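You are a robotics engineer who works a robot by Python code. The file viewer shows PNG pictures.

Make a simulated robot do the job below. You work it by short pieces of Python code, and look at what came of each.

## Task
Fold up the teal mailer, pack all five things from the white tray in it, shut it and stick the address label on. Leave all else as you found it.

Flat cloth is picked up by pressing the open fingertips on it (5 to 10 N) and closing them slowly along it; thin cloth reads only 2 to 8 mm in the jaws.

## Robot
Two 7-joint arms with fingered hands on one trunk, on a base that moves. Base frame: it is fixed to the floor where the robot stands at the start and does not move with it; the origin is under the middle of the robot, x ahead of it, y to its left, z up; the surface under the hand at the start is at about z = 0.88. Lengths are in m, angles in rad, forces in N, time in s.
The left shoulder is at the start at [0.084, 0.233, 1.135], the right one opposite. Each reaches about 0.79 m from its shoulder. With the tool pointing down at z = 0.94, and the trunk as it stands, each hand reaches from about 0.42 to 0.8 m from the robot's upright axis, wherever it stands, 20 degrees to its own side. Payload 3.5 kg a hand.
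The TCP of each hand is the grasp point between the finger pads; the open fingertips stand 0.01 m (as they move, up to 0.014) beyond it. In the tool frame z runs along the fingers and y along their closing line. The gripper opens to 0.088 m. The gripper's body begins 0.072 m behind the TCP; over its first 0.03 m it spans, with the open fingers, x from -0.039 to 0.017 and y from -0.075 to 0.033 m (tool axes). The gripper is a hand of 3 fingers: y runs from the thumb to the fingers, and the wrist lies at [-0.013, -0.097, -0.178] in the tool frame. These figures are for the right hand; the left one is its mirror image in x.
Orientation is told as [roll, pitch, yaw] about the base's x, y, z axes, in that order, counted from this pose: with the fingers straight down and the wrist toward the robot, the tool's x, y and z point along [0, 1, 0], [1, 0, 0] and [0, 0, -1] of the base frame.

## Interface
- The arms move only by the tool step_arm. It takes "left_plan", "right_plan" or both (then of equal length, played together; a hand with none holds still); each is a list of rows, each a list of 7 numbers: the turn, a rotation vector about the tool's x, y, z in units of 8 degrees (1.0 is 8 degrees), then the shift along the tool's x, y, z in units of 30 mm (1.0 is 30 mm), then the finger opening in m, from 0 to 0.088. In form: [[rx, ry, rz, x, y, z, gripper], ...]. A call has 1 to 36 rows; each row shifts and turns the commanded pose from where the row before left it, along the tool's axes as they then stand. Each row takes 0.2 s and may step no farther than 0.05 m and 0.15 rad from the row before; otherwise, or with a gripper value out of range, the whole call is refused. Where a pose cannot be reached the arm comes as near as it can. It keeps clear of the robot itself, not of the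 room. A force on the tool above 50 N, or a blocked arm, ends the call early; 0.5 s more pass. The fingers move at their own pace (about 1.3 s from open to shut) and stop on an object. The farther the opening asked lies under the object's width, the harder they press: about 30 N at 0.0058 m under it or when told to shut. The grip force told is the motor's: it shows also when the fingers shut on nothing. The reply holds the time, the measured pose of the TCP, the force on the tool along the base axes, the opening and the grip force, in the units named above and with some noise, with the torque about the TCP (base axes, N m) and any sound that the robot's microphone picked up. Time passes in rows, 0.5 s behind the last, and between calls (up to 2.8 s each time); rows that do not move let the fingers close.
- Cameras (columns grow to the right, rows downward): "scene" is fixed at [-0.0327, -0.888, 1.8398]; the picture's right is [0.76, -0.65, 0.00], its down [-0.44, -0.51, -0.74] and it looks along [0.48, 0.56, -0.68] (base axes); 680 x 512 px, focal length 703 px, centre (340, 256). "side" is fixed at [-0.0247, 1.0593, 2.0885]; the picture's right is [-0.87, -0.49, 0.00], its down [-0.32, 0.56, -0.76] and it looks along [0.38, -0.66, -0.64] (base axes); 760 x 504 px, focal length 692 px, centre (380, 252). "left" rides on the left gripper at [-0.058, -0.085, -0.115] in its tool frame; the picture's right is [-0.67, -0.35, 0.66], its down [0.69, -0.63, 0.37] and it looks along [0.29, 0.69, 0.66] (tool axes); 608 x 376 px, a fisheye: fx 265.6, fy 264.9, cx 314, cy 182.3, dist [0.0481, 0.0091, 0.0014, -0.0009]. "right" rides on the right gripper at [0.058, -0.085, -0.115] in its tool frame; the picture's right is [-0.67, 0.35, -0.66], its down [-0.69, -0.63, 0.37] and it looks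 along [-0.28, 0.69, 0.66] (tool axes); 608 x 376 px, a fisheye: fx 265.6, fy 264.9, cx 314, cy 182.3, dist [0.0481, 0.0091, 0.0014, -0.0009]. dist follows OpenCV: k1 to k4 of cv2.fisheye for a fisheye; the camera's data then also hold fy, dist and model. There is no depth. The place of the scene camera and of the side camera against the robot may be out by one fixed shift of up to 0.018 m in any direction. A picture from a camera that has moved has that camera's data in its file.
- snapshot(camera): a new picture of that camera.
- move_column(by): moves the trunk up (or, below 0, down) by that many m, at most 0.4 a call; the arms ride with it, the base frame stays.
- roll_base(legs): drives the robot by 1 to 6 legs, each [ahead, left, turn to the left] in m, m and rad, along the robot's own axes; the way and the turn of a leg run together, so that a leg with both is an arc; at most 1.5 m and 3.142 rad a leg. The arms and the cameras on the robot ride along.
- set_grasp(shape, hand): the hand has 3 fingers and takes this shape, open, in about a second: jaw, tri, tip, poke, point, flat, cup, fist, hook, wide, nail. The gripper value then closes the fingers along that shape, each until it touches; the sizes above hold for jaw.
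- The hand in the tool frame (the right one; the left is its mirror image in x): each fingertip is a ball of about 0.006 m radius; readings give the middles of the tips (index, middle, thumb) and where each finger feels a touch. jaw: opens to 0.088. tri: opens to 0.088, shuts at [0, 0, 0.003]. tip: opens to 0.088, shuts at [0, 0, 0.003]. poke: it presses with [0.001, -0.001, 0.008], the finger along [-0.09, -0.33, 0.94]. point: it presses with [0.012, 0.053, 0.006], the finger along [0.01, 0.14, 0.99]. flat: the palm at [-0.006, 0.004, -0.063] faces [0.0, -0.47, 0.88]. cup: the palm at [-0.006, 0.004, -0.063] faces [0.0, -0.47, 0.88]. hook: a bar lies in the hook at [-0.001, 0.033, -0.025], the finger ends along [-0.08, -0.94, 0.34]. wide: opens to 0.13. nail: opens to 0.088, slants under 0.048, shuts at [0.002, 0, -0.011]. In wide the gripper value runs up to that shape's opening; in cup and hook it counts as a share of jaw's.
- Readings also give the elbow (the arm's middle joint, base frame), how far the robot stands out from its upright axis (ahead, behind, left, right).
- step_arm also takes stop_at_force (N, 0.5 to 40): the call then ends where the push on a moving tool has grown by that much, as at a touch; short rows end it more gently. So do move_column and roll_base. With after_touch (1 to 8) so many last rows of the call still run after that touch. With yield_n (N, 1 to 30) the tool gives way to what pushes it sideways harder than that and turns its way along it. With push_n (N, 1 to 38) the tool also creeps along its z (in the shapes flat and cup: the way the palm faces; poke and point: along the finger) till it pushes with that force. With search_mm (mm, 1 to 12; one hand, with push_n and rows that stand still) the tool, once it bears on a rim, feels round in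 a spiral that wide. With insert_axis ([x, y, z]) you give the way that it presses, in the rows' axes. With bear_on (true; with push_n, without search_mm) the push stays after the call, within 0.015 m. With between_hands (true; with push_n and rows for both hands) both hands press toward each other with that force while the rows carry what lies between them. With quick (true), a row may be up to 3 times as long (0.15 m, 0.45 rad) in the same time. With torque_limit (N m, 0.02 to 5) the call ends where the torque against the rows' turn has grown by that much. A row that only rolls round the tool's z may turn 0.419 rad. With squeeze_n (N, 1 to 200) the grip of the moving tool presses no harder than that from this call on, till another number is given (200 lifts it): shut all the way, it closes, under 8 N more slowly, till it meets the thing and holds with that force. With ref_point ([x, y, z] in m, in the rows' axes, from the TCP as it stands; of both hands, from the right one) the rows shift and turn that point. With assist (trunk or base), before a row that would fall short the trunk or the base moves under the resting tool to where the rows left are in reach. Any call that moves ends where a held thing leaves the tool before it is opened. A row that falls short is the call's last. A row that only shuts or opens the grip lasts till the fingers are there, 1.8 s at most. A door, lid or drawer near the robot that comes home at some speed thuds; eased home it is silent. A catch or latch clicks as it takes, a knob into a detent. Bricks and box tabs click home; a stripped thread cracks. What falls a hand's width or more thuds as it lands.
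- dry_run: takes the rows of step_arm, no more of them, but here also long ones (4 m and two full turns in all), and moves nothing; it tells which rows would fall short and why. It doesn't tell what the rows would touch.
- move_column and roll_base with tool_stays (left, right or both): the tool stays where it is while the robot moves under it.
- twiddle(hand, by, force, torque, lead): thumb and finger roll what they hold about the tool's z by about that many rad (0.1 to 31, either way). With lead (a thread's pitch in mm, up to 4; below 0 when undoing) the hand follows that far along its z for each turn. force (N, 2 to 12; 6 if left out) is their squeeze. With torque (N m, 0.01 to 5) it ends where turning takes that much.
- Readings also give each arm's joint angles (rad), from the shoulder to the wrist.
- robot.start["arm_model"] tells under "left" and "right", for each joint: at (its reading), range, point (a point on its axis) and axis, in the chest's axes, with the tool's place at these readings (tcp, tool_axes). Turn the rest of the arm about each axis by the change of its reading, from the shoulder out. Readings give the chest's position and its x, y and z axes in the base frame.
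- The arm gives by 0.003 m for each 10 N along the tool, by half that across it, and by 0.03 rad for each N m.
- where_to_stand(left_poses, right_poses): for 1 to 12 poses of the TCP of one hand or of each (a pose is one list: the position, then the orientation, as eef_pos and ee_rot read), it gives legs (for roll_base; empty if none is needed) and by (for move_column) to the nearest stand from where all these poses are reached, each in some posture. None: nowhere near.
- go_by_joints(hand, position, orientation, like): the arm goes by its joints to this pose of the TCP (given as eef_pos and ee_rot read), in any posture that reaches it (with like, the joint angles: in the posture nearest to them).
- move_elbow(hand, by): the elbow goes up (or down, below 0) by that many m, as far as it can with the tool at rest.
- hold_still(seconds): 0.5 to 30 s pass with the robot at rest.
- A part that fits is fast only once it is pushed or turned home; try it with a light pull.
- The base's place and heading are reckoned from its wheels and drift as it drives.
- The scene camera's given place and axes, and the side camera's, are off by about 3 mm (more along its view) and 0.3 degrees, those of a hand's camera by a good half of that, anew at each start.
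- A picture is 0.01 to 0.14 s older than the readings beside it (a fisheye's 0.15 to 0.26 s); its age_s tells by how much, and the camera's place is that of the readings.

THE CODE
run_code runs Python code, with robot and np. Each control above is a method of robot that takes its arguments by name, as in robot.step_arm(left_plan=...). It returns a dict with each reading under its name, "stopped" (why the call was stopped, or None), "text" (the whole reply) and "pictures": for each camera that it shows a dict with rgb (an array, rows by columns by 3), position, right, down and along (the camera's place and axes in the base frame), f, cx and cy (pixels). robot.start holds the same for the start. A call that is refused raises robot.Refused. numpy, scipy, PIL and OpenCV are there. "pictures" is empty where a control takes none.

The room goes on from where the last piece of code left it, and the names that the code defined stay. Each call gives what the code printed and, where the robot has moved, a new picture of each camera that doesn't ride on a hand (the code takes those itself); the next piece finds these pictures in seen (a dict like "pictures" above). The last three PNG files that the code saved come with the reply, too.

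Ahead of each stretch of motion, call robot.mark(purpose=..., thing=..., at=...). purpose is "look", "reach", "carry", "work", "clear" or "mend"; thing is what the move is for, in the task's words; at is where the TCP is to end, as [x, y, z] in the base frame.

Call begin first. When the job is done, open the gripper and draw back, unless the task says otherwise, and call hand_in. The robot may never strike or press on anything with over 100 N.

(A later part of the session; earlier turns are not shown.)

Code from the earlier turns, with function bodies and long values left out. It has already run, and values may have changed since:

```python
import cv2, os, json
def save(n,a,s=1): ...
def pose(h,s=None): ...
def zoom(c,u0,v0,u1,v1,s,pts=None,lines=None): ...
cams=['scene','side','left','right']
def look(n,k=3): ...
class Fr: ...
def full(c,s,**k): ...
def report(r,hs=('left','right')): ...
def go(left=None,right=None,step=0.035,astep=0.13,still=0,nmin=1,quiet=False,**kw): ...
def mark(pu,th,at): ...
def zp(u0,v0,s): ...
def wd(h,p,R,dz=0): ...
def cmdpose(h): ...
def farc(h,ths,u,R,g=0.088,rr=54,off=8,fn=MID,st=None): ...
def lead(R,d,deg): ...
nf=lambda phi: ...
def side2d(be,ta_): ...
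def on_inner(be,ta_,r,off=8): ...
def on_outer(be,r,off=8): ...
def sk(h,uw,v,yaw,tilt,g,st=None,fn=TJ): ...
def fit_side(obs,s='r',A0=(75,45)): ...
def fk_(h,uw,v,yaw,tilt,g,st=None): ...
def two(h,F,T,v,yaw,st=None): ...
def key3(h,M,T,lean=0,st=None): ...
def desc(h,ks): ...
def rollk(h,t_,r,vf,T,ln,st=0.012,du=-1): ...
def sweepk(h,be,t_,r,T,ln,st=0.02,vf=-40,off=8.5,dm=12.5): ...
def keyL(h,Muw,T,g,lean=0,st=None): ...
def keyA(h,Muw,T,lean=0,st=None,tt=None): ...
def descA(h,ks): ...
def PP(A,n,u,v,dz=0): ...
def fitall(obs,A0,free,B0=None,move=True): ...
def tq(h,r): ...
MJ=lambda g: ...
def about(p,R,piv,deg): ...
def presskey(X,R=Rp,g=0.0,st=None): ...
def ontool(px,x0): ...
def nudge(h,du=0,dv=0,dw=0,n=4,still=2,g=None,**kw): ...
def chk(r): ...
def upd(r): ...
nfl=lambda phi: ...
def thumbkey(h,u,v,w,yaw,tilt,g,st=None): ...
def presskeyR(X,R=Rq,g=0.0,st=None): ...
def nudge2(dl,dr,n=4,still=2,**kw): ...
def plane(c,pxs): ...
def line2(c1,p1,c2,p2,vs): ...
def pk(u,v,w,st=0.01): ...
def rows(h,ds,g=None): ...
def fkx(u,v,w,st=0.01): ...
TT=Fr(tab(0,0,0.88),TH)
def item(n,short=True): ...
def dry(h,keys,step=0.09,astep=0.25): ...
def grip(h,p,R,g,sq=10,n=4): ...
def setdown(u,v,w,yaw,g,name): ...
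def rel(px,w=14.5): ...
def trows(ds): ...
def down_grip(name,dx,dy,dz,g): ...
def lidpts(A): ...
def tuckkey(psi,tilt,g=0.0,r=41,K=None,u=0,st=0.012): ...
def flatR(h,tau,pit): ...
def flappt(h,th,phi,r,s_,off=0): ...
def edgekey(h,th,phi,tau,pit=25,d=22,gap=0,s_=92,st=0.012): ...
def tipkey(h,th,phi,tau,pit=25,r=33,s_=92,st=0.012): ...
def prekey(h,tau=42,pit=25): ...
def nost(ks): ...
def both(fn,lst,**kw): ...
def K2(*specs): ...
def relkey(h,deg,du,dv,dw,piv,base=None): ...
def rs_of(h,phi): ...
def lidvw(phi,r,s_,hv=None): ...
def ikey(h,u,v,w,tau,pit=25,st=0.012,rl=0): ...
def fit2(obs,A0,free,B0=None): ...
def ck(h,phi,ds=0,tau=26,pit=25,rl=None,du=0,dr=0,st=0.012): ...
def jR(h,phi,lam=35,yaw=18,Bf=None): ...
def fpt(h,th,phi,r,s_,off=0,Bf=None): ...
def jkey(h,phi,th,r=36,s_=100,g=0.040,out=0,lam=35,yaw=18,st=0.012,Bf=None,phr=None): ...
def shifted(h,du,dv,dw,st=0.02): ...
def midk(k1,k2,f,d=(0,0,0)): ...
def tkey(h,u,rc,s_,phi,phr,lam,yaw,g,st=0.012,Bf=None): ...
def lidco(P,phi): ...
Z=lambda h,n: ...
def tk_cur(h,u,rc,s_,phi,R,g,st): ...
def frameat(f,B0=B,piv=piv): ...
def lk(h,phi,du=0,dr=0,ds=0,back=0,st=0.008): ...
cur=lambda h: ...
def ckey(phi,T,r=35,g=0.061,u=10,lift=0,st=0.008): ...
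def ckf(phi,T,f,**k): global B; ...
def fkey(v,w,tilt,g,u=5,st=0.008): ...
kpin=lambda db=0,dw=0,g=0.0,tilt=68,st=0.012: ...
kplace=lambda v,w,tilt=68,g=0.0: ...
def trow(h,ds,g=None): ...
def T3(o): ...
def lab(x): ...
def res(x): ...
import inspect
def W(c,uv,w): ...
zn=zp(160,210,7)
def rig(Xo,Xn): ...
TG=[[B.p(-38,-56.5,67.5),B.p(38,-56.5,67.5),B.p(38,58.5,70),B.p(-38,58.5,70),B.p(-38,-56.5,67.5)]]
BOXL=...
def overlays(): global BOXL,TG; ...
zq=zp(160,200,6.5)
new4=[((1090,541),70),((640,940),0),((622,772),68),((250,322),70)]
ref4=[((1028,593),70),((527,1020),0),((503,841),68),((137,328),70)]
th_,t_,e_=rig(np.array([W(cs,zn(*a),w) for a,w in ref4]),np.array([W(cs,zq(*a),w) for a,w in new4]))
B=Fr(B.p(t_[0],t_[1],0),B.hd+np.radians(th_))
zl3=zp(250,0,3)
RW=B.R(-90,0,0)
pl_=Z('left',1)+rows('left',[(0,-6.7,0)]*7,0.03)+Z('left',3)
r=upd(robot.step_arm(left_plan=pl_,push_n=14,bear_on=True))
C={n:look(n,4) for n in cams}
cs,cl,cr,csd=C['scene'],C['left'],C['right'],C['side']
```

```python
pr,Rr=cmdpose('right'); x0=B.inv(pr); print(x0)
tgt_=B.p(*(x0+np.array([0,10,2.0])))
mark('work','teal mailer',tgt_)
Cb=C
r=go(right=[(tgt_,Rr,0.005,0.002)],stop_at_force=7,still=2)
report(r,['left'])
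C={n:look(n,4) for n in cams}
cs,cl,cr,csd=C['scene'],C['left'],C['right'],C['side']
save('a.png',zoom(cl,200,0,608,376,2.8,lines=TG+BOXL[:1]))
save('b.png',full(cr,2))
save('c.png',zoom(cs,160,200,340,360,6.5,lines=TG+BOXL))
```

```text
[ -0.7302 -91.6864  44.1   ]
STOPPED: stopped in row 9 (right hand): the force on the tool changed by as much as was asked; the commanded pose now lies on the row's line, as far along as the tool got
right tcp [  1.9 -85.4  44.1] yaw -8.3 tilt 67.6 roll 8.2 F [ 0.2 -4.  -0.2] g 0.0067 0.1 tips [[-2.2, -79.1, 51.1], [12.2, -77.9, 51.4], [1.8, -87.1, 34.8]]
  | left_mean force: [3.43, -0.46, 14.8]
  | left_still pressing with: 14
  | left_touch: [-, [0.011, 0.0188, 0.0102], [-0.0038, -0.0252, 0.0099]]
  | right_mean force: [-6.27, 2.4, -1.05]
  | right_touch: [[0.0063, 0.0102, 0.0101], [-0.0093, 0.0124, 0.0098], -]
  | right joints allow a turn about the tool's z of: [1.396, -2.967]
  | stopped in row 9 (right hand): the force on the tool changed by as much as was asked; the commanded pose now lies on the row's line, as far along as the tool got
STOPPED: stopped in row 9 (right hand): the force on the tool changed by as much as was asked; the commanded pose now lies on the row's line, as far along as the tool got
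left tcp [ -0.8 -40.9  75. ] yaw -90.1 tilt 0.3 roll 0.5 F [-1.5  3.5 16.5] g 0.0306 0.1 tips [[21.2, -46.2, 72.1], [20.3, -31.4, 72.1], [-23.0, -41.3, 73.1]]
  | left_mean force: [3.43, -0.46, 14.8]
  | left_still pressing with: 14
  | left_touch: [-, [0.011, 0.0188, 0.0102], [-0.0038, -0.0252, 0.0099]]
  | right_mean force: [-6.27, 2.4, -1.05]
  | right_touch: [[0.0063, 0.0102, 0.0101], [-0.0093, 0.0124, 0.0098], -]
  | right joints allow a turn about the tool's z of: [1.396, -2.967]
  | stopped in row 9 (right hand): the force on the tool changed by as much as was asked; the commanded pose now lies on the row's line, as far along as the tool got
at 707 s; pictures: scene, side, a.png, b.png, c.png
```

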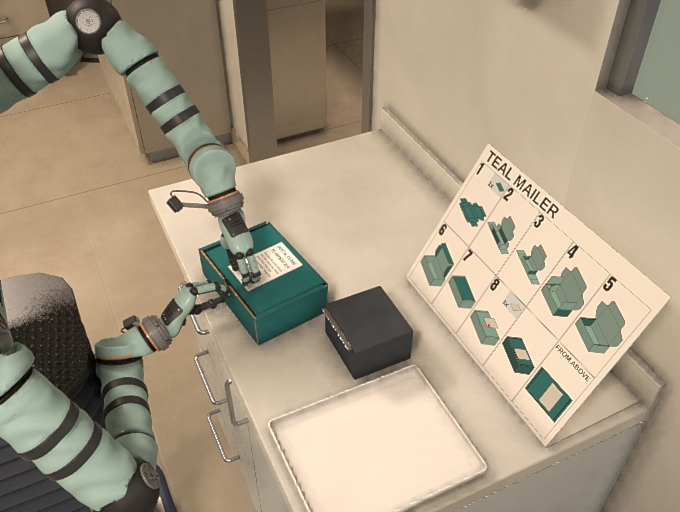

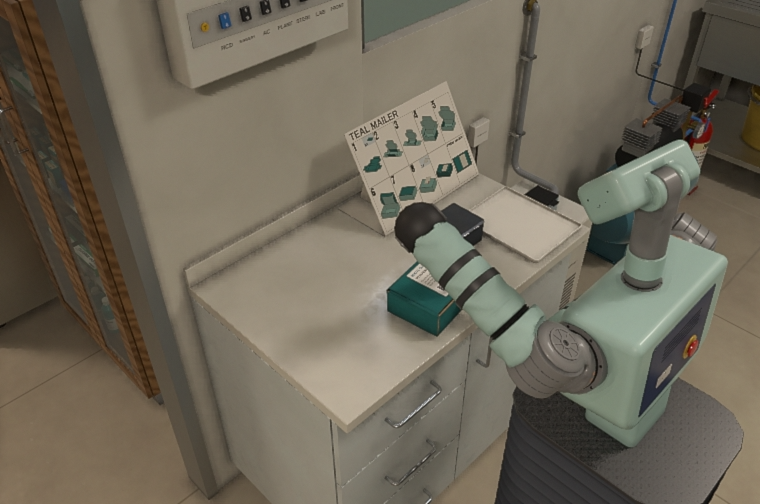

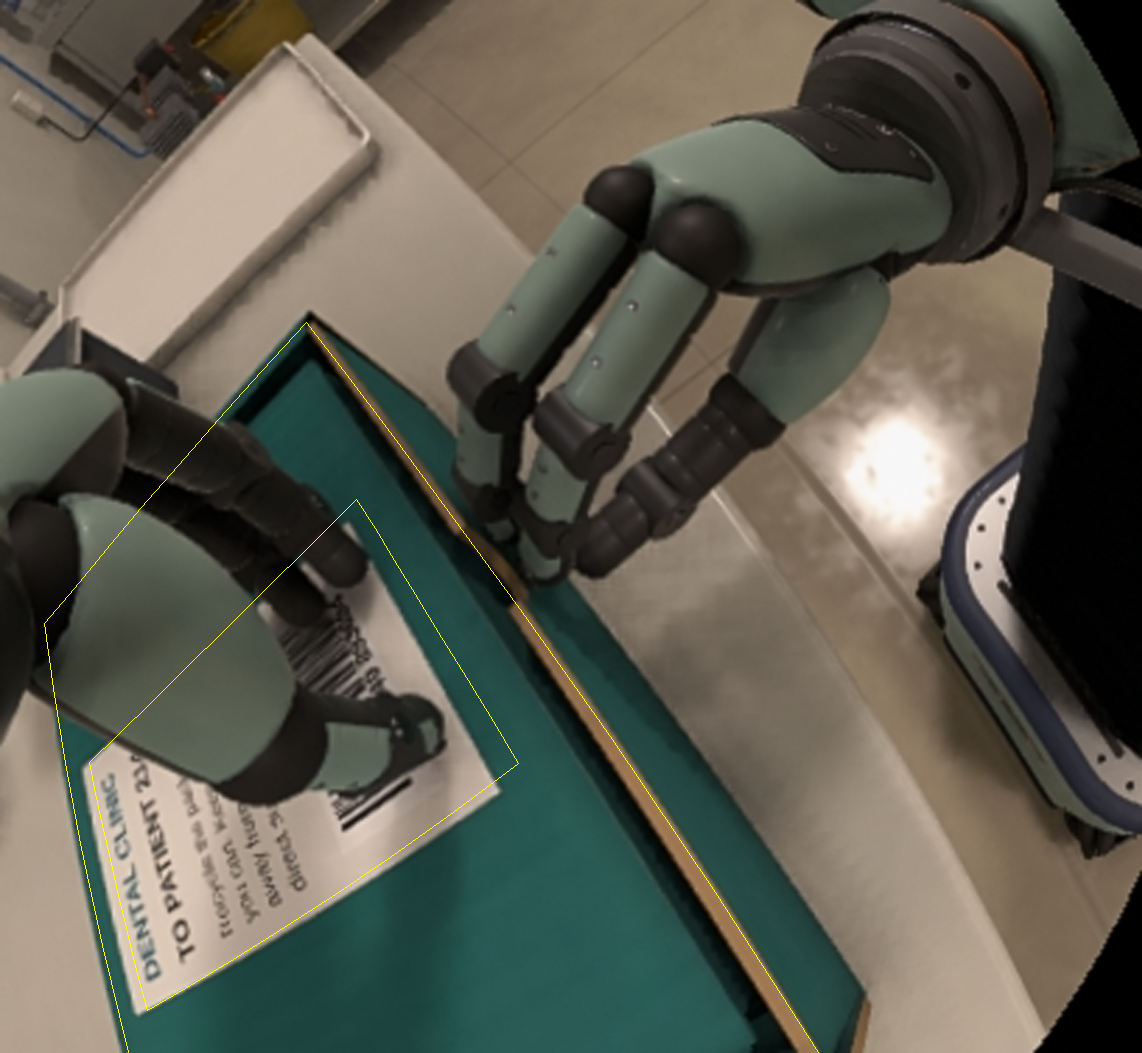

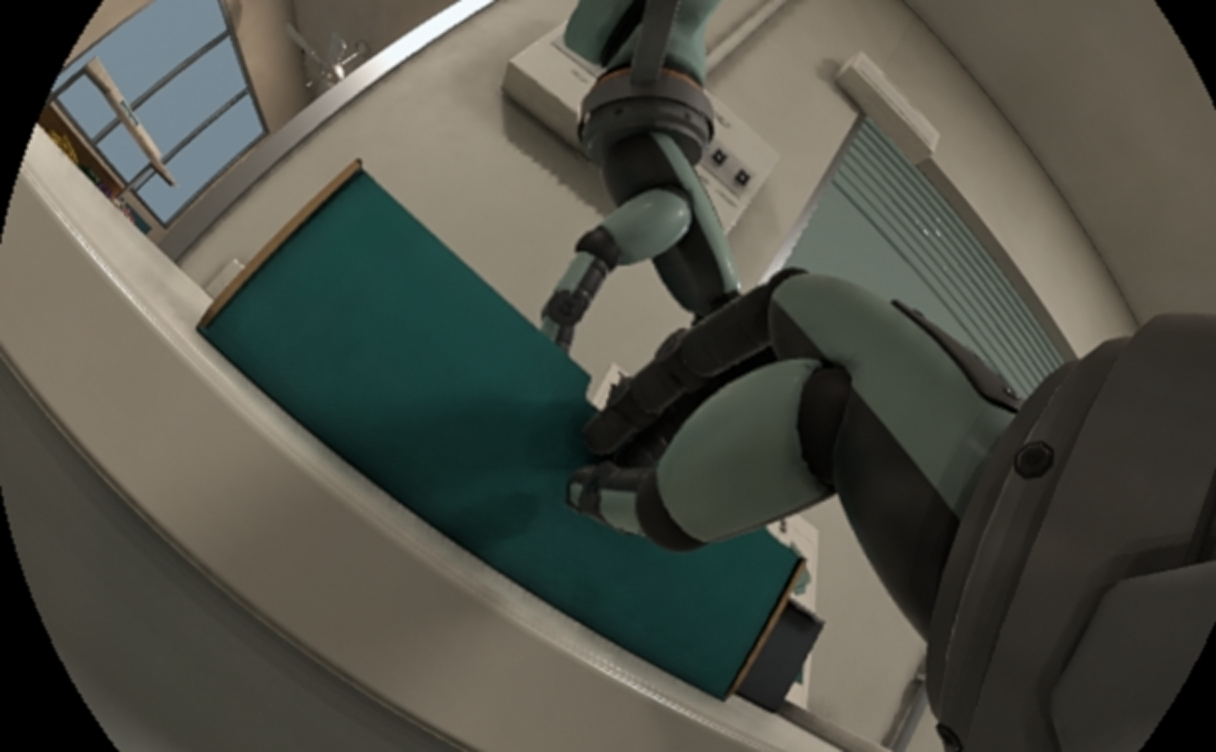

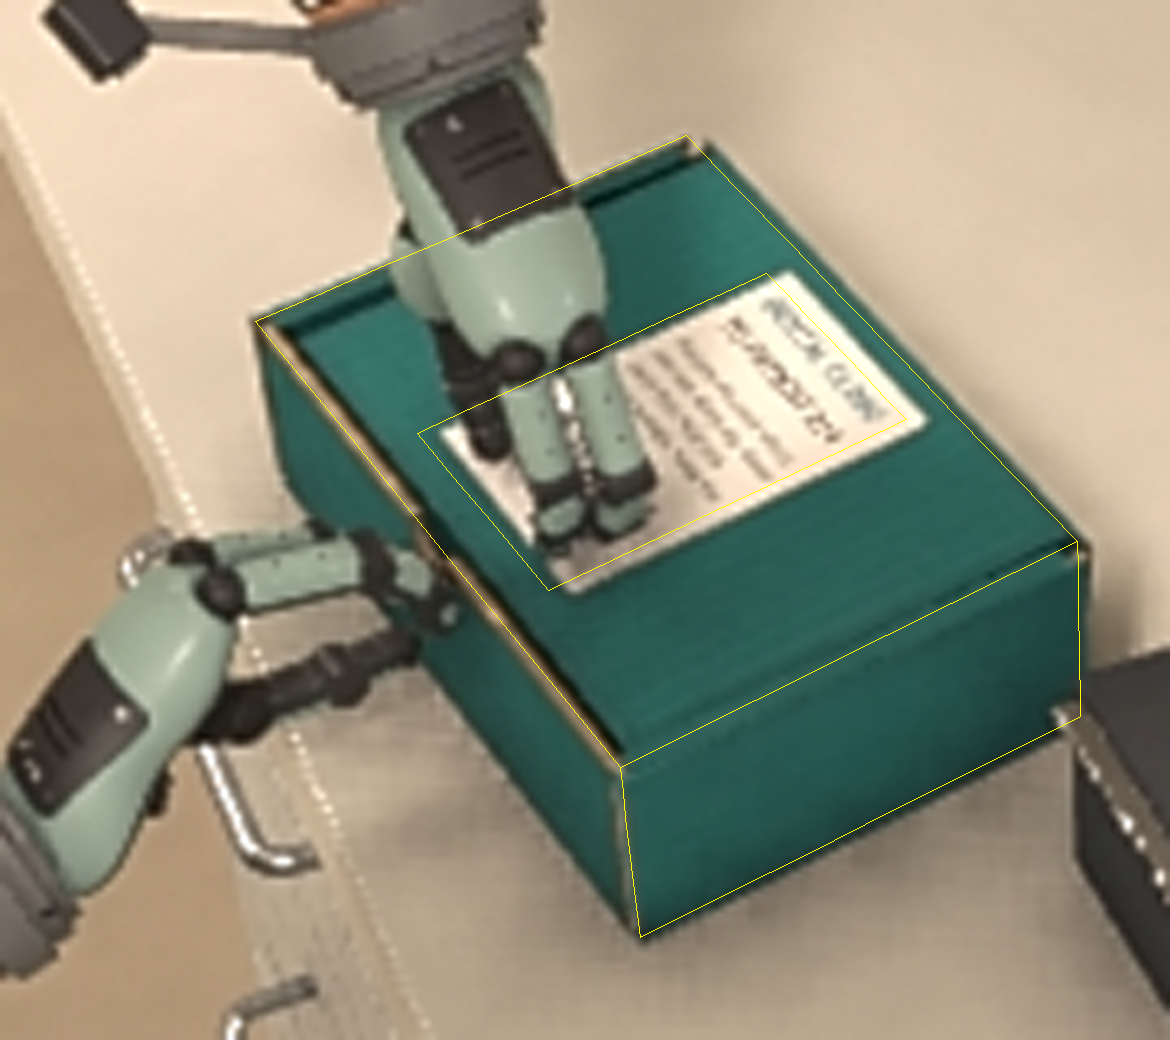

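```python
pr,Rr=cmdpose('right'); pl,Rl=cmdpose('left')
kr=[(B.p(2,-108,50),Rr,0.015),(B.p(20,-128,105),B.R(-6,60,6),0.05),(B.p(60,-130,175),B.R(-4,48,3),0.088)]
kl=[(B.p(-1,-41,100),Rl,0.03),(B.p(-25,-35,150),B.R(-84,7,0),0.06),(B.p(-70,-25,205),B.R(-75,14,0),0.088)]
print(dry('right',kr)); print(dry('left',kl))
```

```text
right hand would fall short: row 6, 7 (row 6: joint 4 at its end (1 is at the shoulder); short by 0.029 m and 0.087 rad; the last pose is in reach with the trunk moved by 0.1 m; with assist the robot looks for a place from which t
every row is in reach
at 707 s; pictures: scene, side
```

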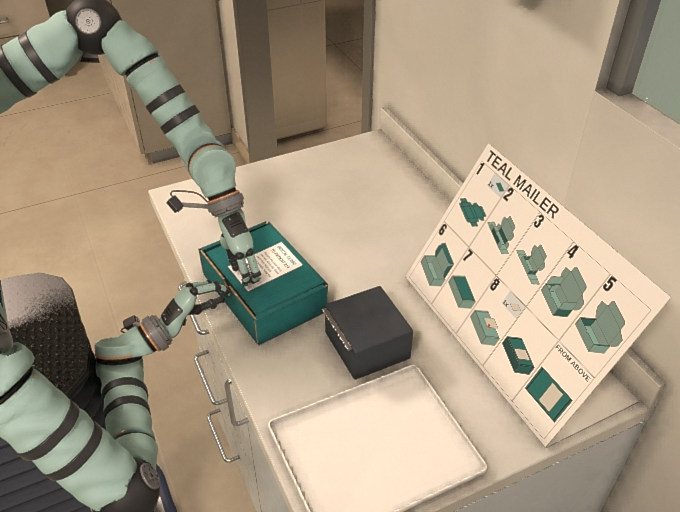

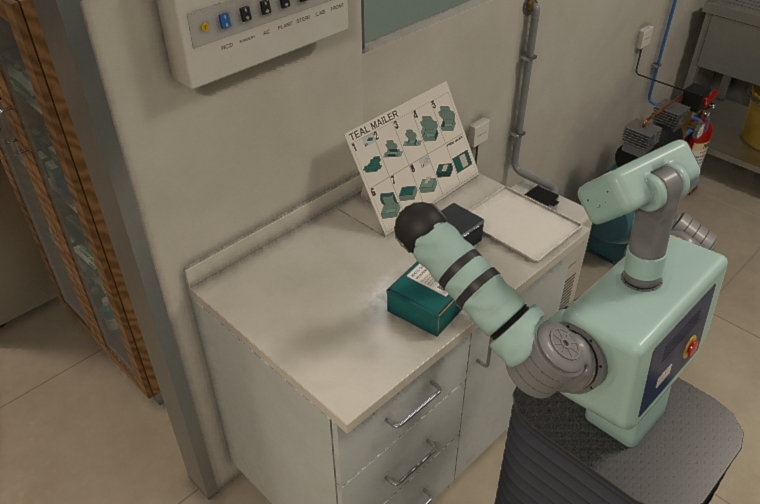

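```python
for e_ in ([(B.p(2,-108,50),Rr,0.015),(B.p(25,-118,110),B.R(-4,58,6),0.04),(B.p(90,-85,185),B.R(4,40,2),0.088)],
           [(B.p(2,-108,50),Rr,0.015),(B.p(25,-115,110),B.R(-2,58,6),0.04),(B.p(110,-70,200),B.R(10,32,0),0.088)]):
    print(dry('right',e_))
```

```text
right hand would fall short: row 5, 6, 7 (row 5: joint 4 at its end (1 is at the shoulder); short by 0.028 m and 0.087 rad; the last pose is in reach with the trunk moved by 0.05 m; with assist the robot looks for a place from whi
right hand would fall short: row 5, 6, 7 (row 5: joint 4 at its end (1 is at the shoulder); short by 0.035 m and 0.122 rad; another posture of the arm reaches the last pose; with assist the robot looks for a place from which the r
at 707 s; pictures: scene, side
```

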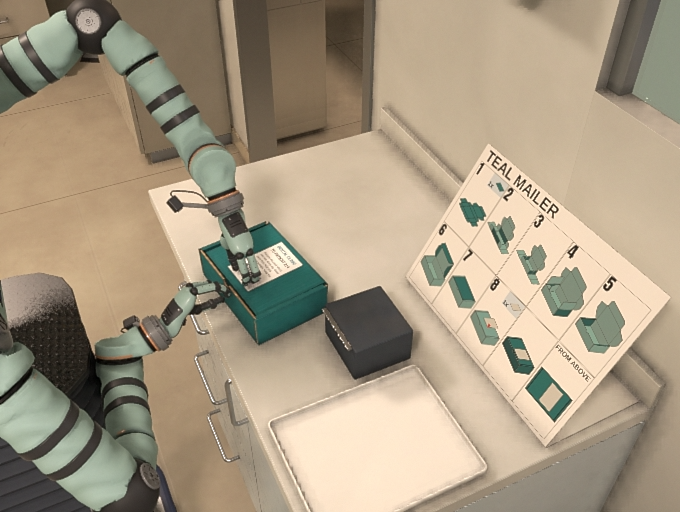

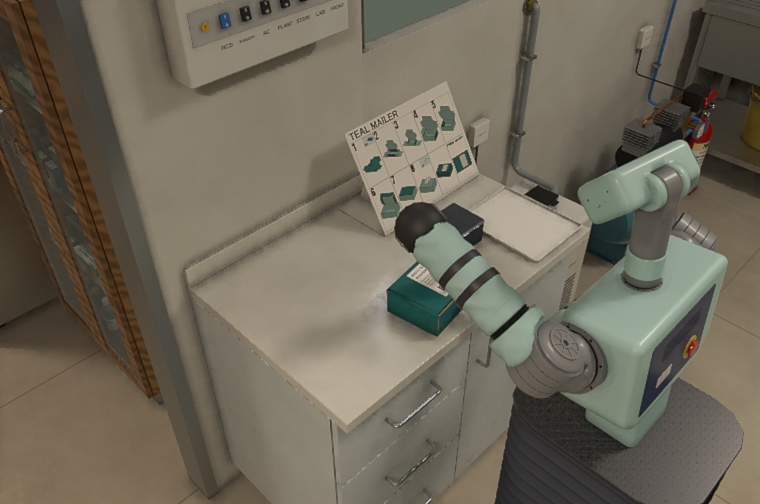

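```python
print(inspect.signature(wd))
cands={'a':[(B.p(2,-108,50),Rr,0.015),(B.p(2,-112,105),B.R(-10,68,8),0.03),(B.p(0,-75,175),B.R(-14,68,8),0.088)],
'b':[(B.p(2,-108,50),Rr,0.015),(B.p(0,-125,80),B.R(-10,70,8),0.04),(B.p(-5,-140,115),B.R(-16,72,8),0.088)],
'c':[(B.p(2,-108,50),Rr,0.015),(B.p(0,-112,105),B.R(-14,68,8),0.03),(B.p(5,-85,185),B.R(-28,66,8),0.088)]}
for k_,e_ in cands.items():
    try: print(k_,[round(float(wd('right',p_,R_)),3) for p_,R_,*_ in e_])
    except Exception as ex_: print(ex_)
    print(k_,dry('right',e_))
```

```text
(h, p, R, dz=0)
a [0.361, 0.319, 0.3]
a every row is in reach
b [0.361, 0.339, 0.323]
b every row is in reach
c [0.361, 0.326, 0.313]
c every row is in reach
at 707 s; pictures: scene, side
```

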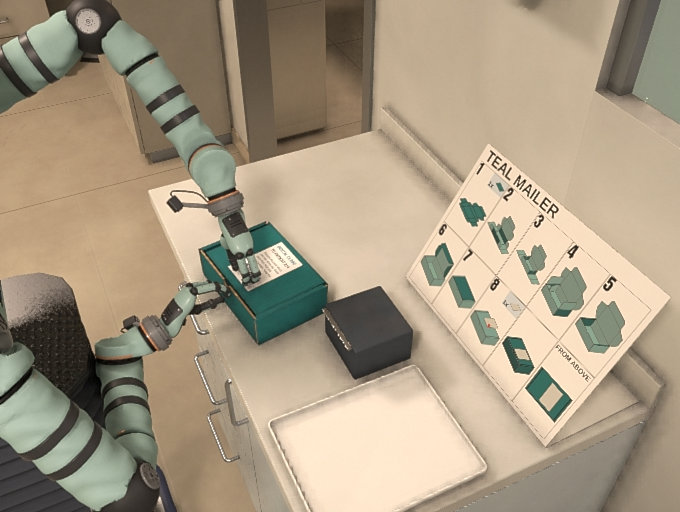

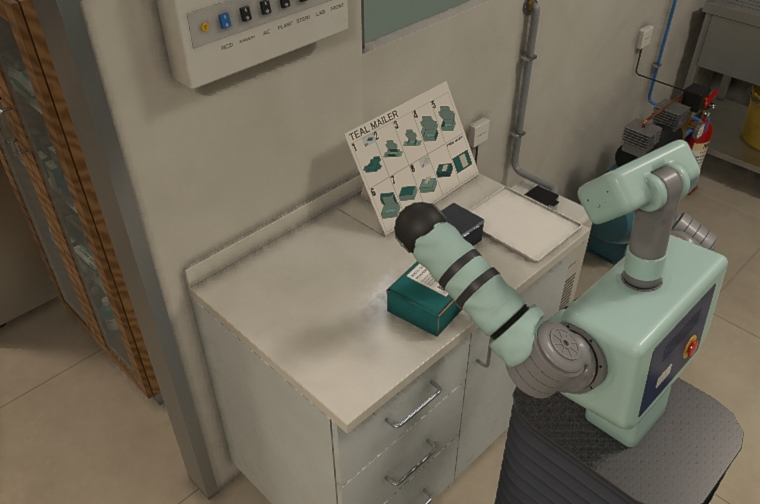

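```python
kr=[(B.p(2,-108,50),Rr,0.015),(B.p(0,-135,85),B.R(-10,70,8),0.045),(B.p(-5,-165,130),B.R(-16,72,8),0.088)]
d_=dry('right',kr); print(d_)
if not d_.startswith('every'): kr=cands['b']
mark('clear','teal mailer',kr[-1][0])
r=go(left=kl,right=kr,step=0.025,still=2)
C={n:look(n,5) for n in cams}
cs,cl,cr,csd=C['scene'],C['left'],C['right'],C['side']
save('a.png',full(cl,2))
save('b.png',full(cr,2))
save('c.png',zoom(cs,170,205,340,355,7))
```

```text
every row is in reach
left tcp [-70.1 -25.2 200.1] yaw -74.9 tilt 13.6 roll -0.5 F [ 0.2 -0.2  0.2] g 0.0821 0.1 tips [[-23.3, -17.6, 208.6], [-25.2, -3.7, 209.2], [-116.7, -37.9, 187.0]]
right tcp [  -9.8 -165.5  130.7] yaw -16.2 tilt 71.8 roll 8.3 F [-0.1  0.1  0.1] g 0.083 0.1 tips [[-11.4, -148.0, 176.6], [3.8, -148.1, 176.1], [-13.6, -179.4, 83.1]]
  | left_mean force: [-0.14, -0.05, 0.0]
  | right_mean force: [0.05, 0.14, -0.17]
  | left joints allow a turn about the tool's z of: [6.283, -2.618]
  | right joints allow a turn about the tool's z of: [1.047, -0.698]
at 710 s; pictures: scene, side, a.png, b.png, c.png
```

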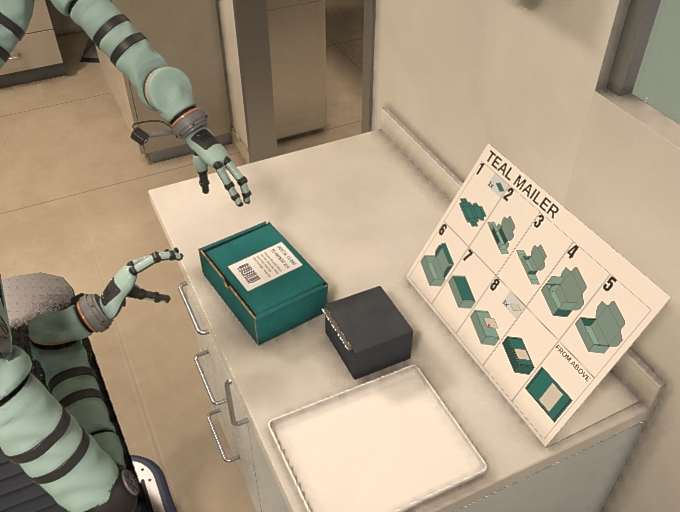

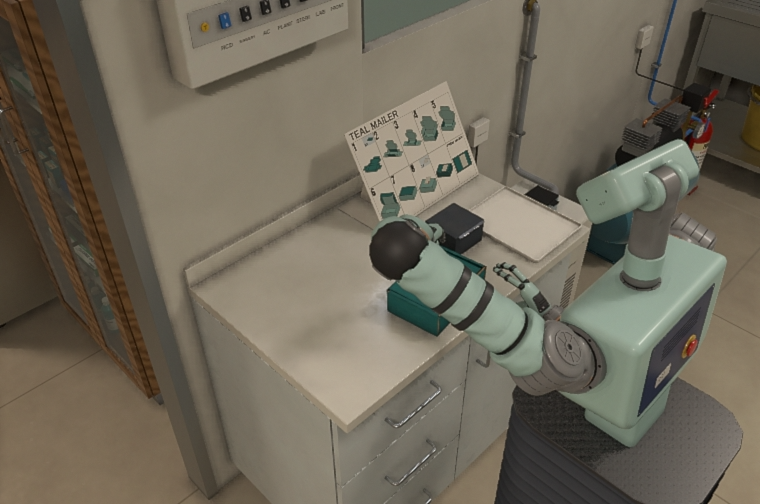

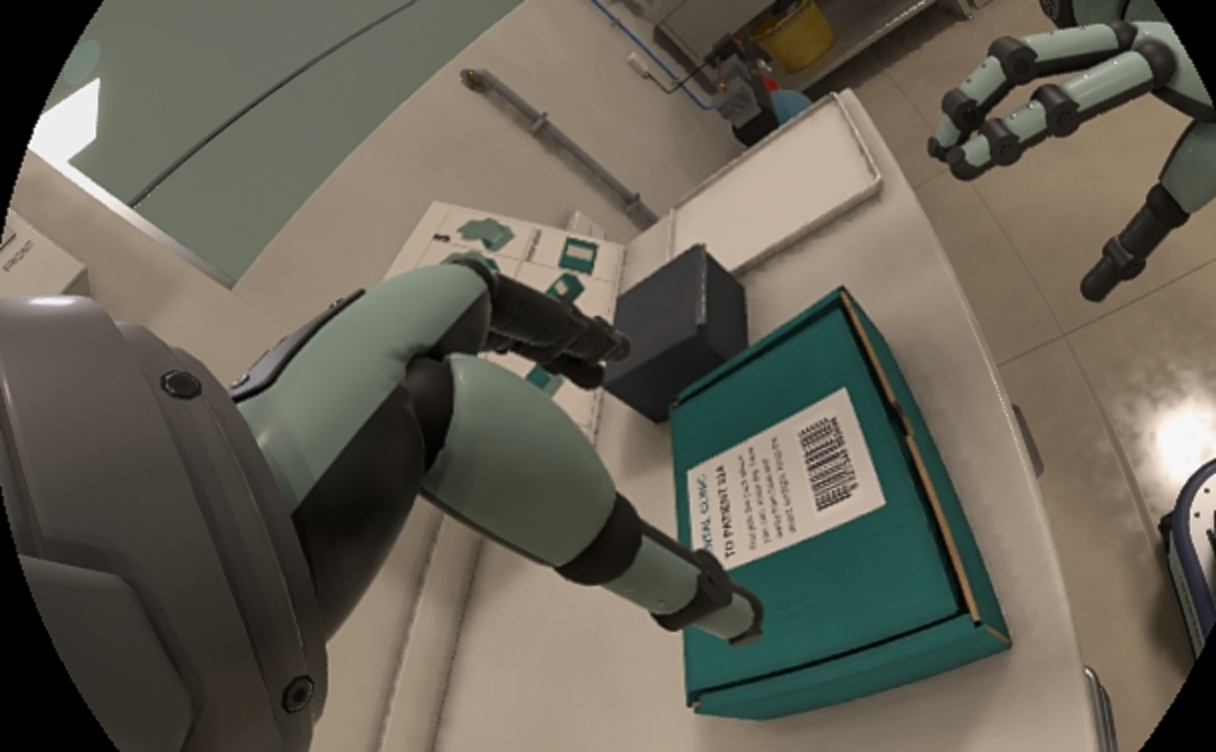

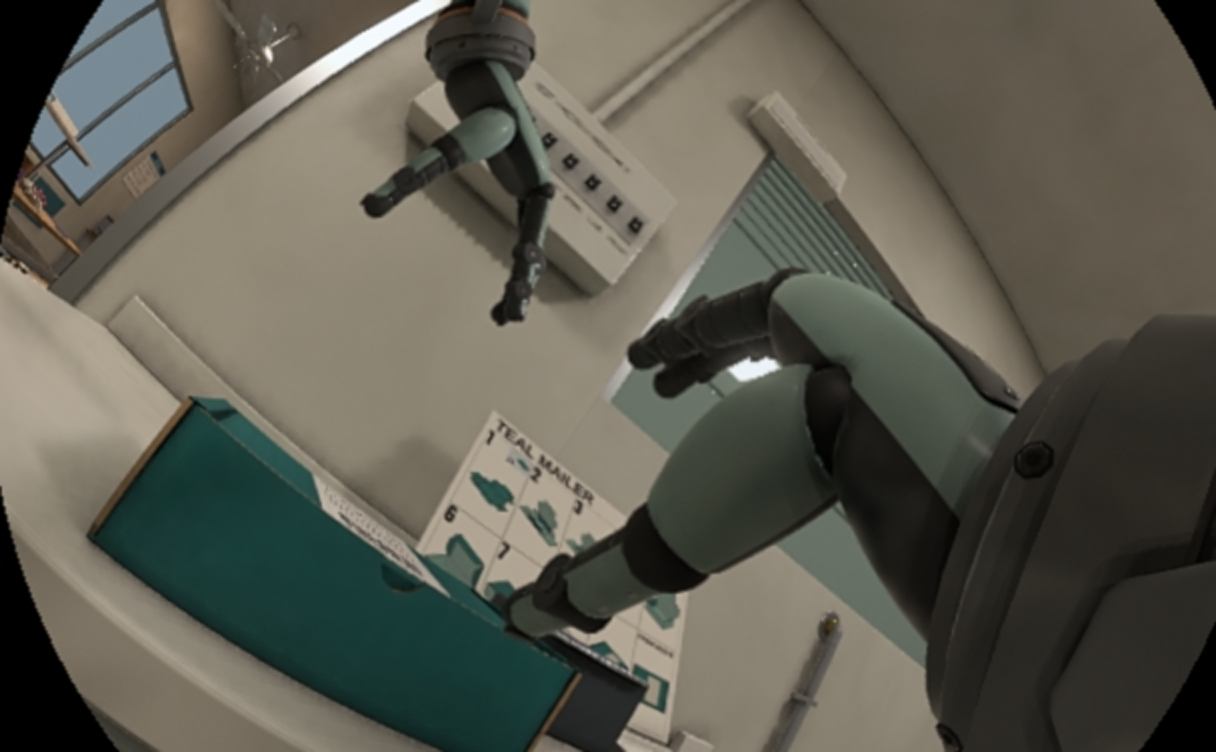

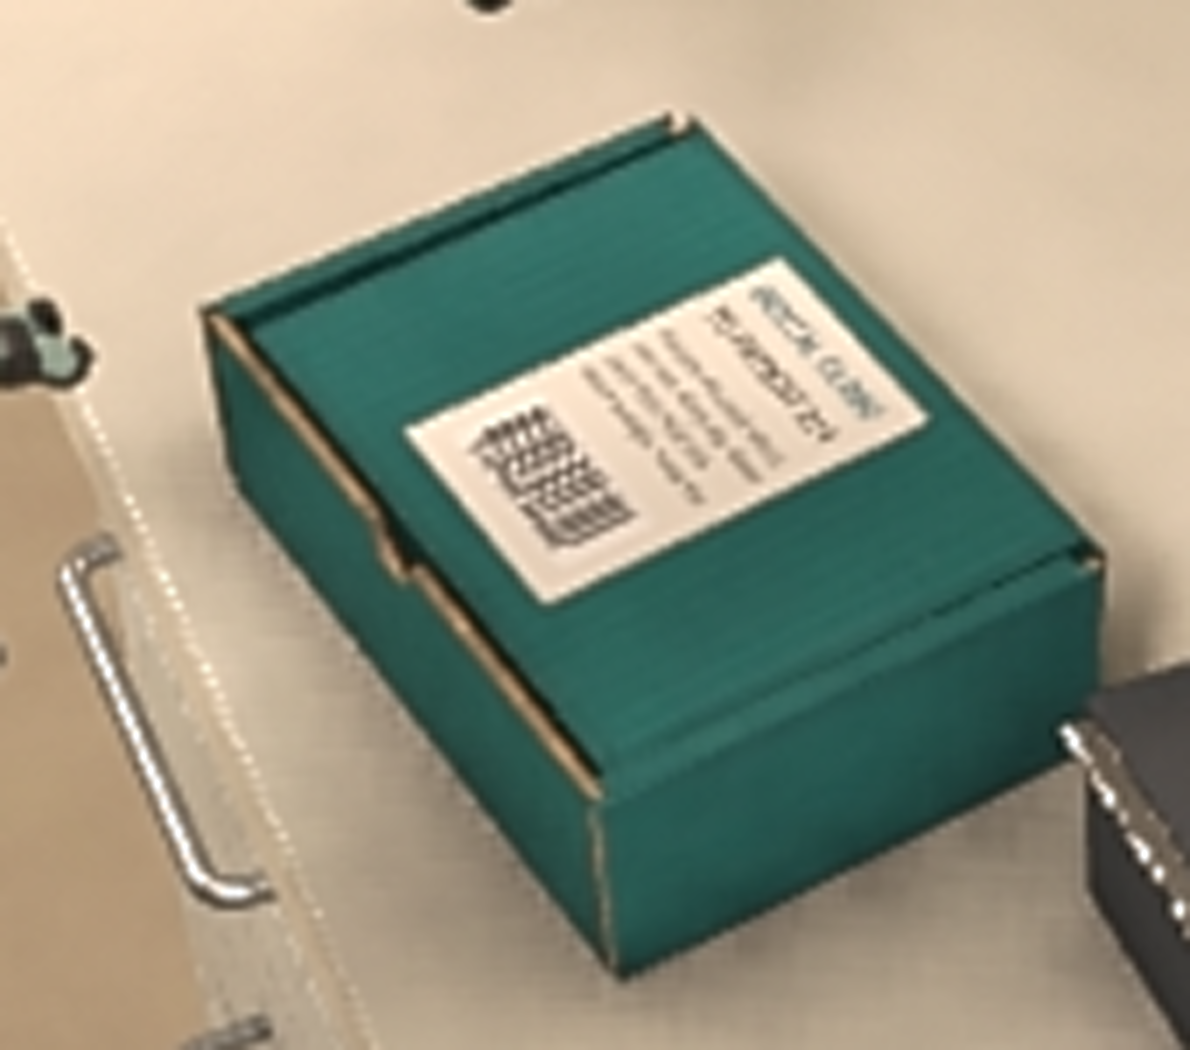

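```python
Cb=C
r=robot.hold_still(seconds=4)
print({k:v for k,v in r.items() if 'sound' in k.lower()}, r['stopped'])
C={n:look(n,5) for n in cams}
cs=C['scene']
a0=np.array(robot.start['pictures']['scene']['rgb']); a1=np.array(cs['rgb']).astype(np.uint8)
b0=np.array(robot.start['pictures']['side']['rgb']); b1=np.array(C['side']['rgb']).astype(np.uint8)
save('a.png',np.hstack([a0,a1]))
save('b.png',np.hstack([b0,b1]))
z1=zoom(cs,170,205,340,355,4); z0=zoom(Cb['scene'],170,205,340,355,4)
zz=zoom(cs,440,290,620,440,4)
save('c.png',np.hstack([z1,zz[:z1.shape[0]]]))
print('change in box area',np.abs(z1.astype(float)-z0.astype(float)).mean())
```

```text
{} None
change in box area 0.487562908496732
at 714 s; pictures: scene, side, a.png, b.png, c.png
```

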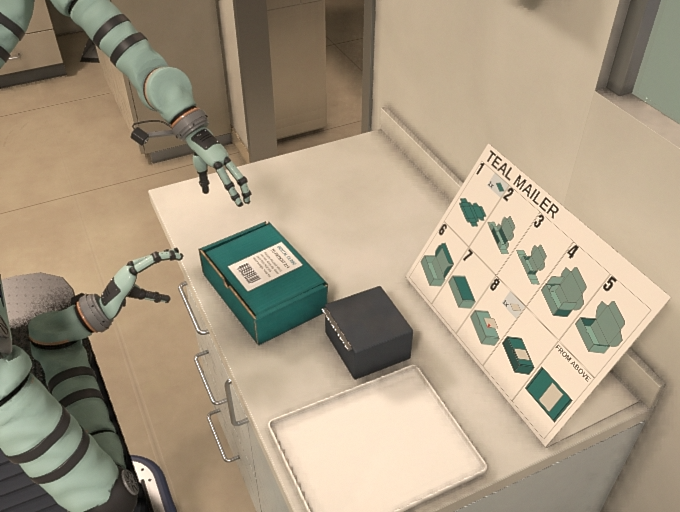

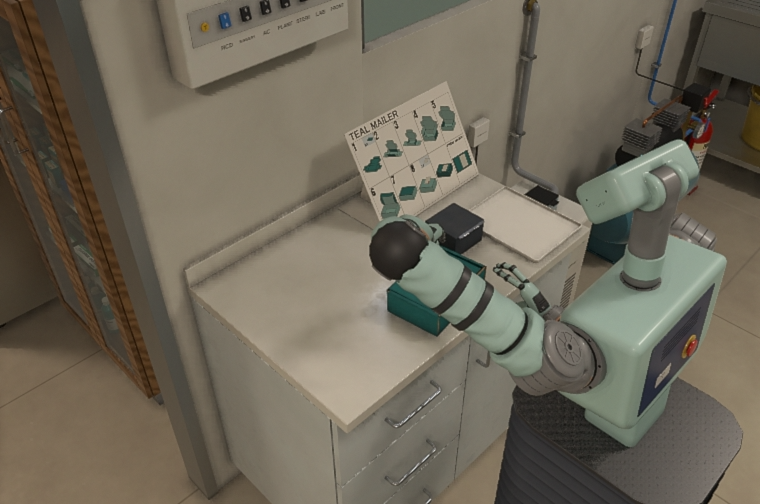

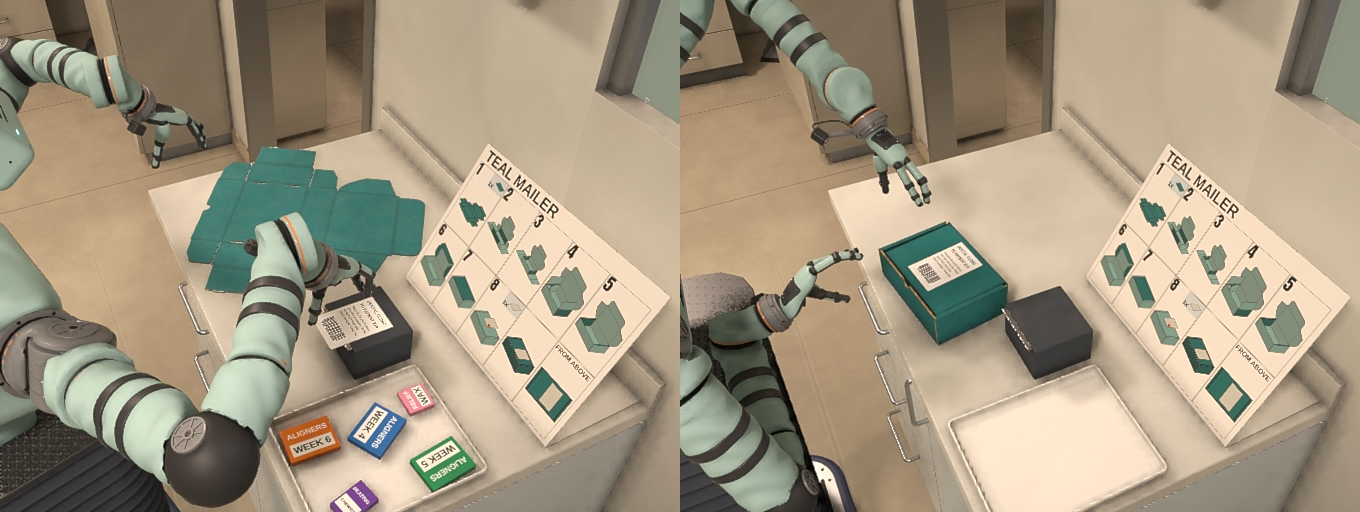

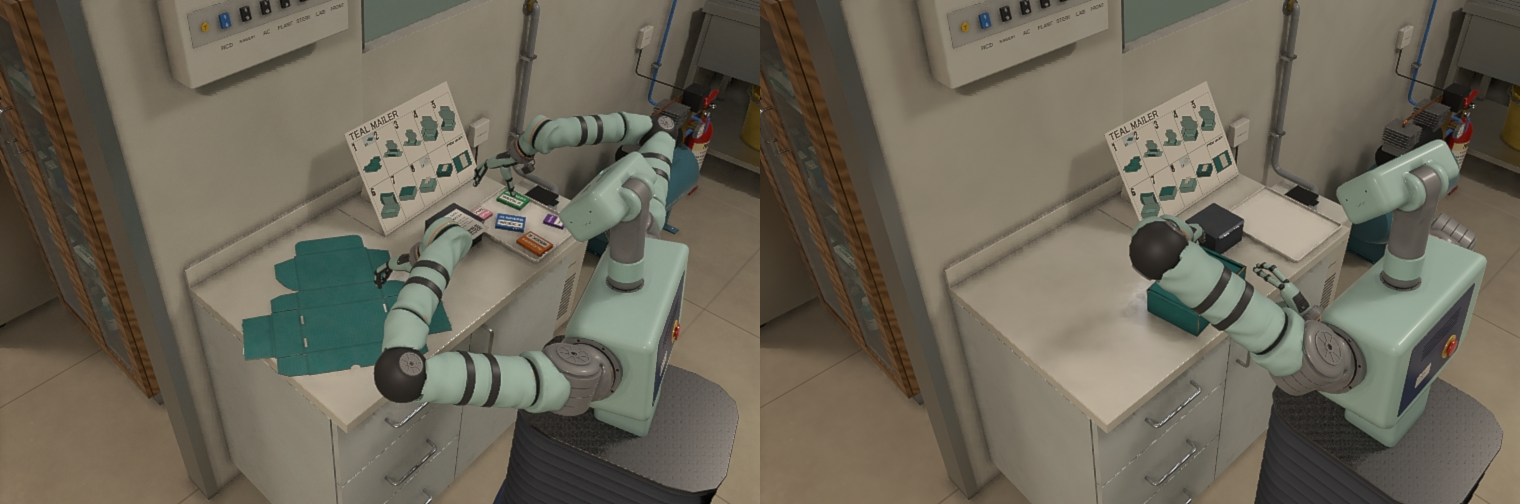

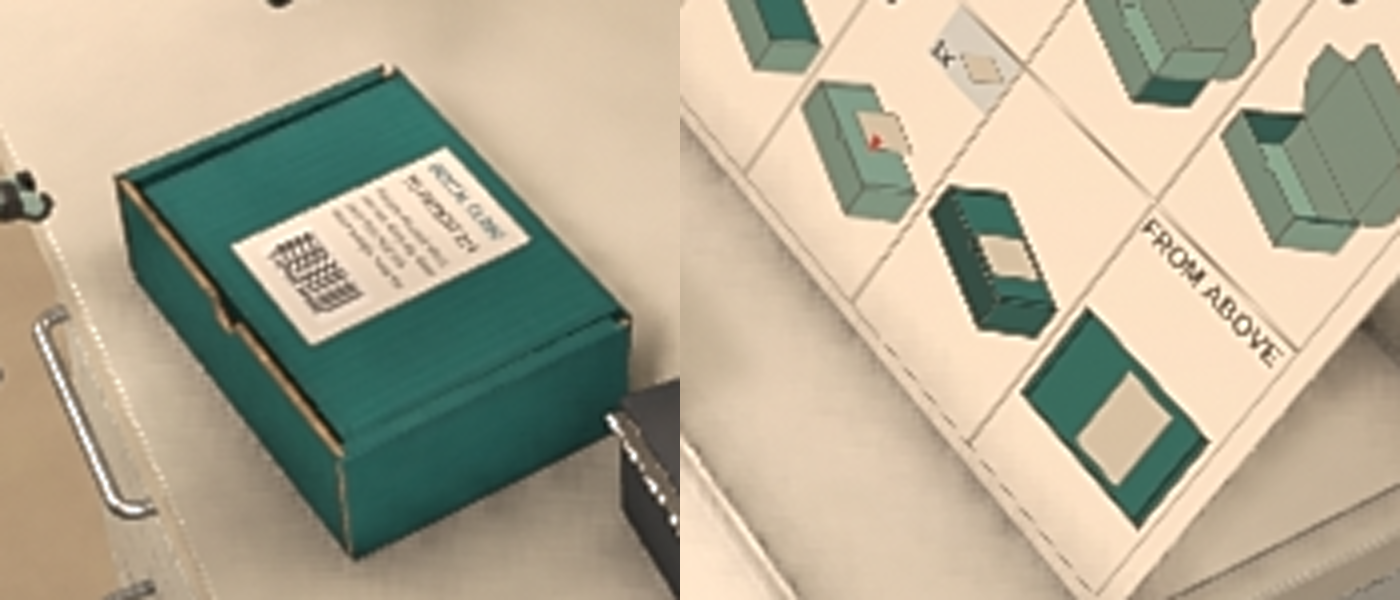

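```python
cs=look('scene',10)
save('a.png',zoom(cs,515,355,585,430,14))
im_=np.array(cs['rgb']).astype(np.uint8)
src_=np.float32([[488,144],[669,298],[546,445],[406,278]])
Hm=cv2.getPerspectiveTransform(src_,np.float32([[0,0],[1500,0],[1500,1050],[0,1050]]))
wb=cv2.warpPerspective(im_,Hm,(1500,1050),flags=cv2.INTER_CUBIC)
save('b.png',wb)
```

```text
at 714 s; pictures: a.png, b.png
```

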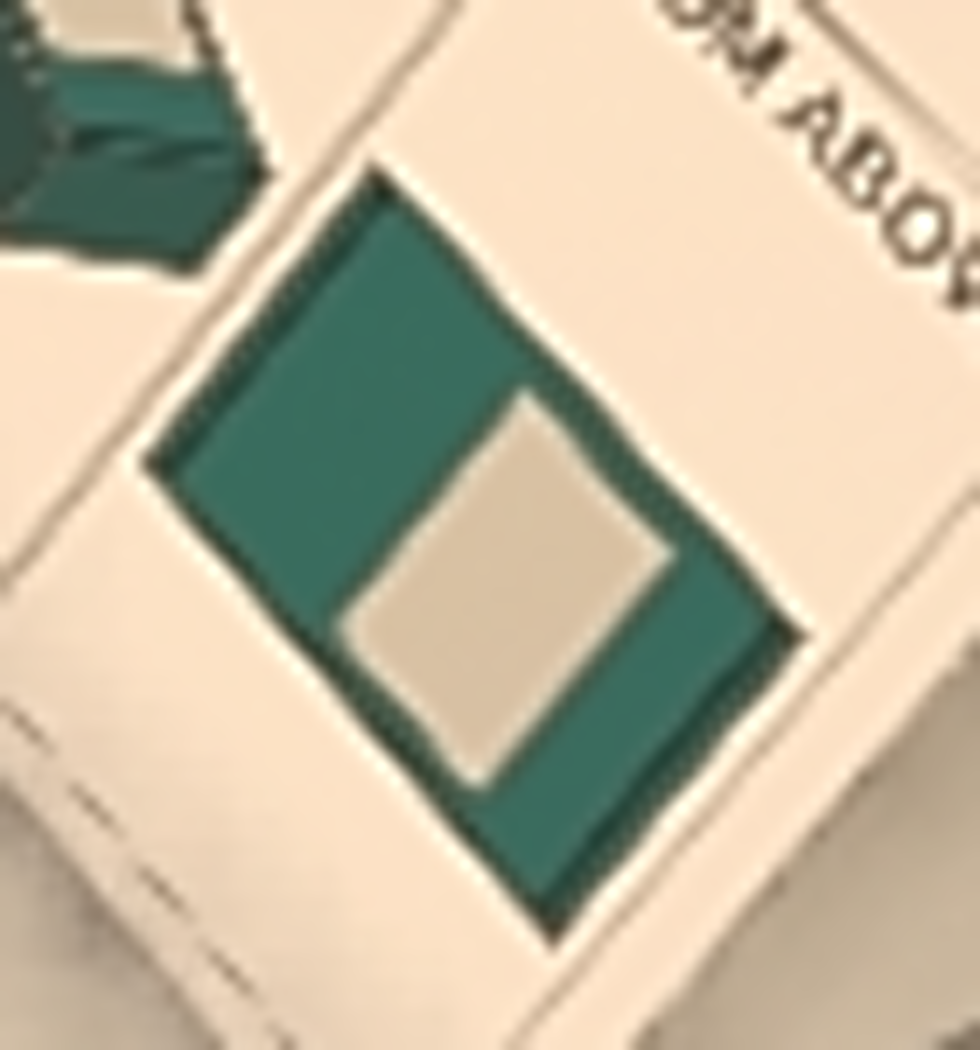

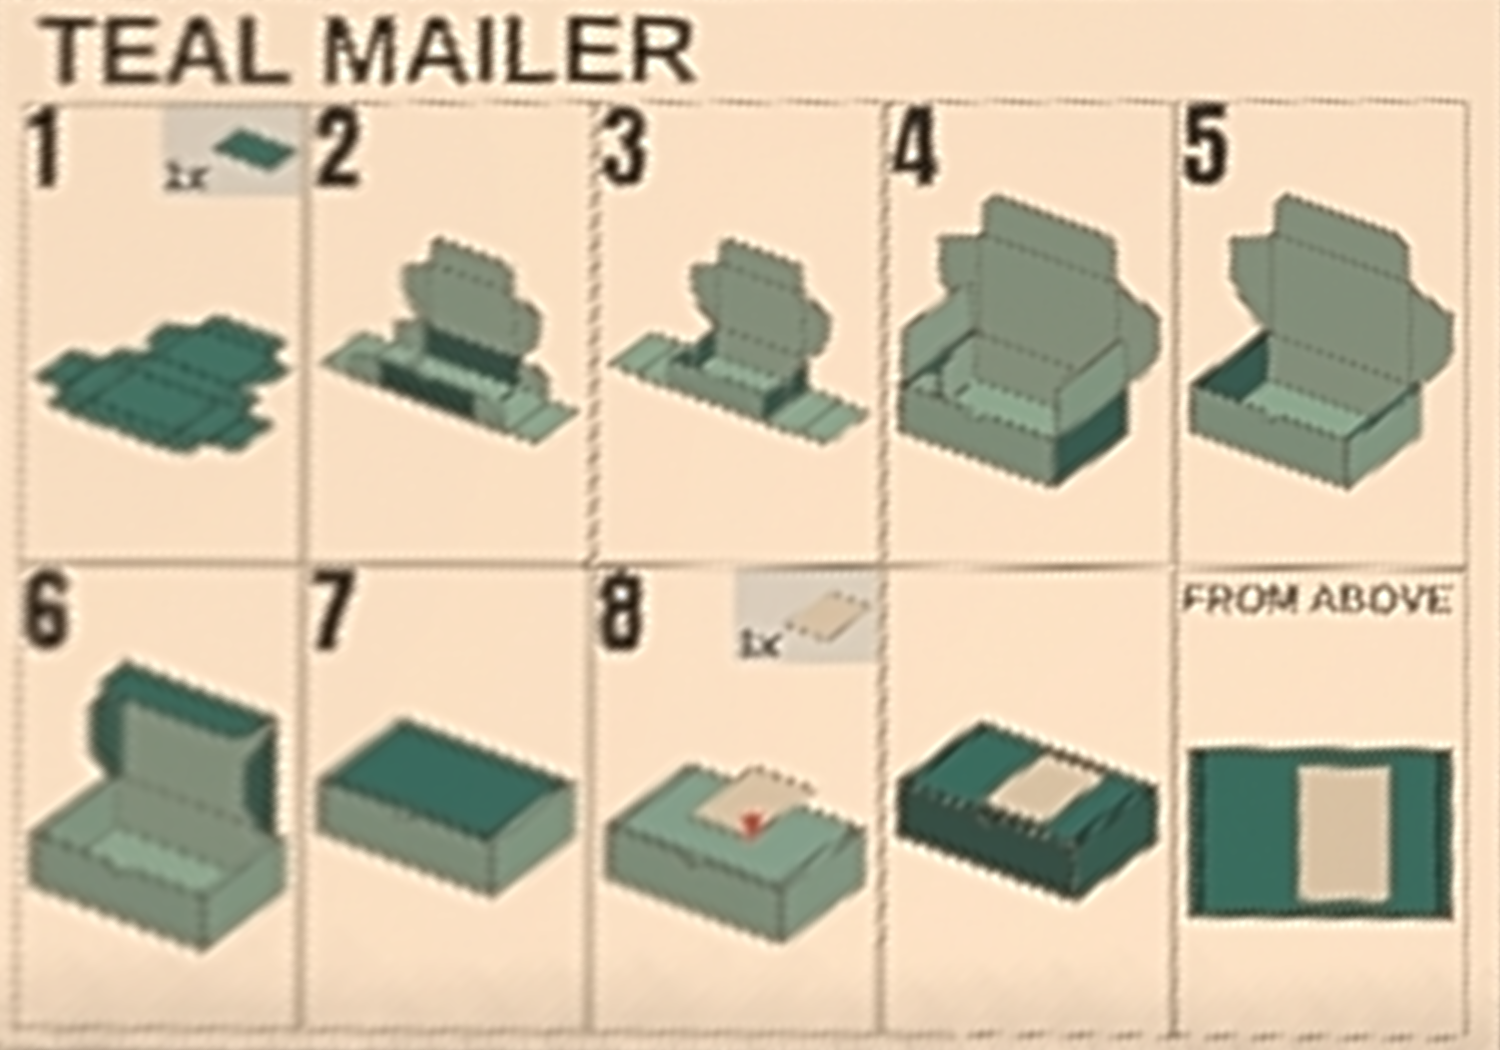

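Request:
hand_in()

```text
Handed in.
```

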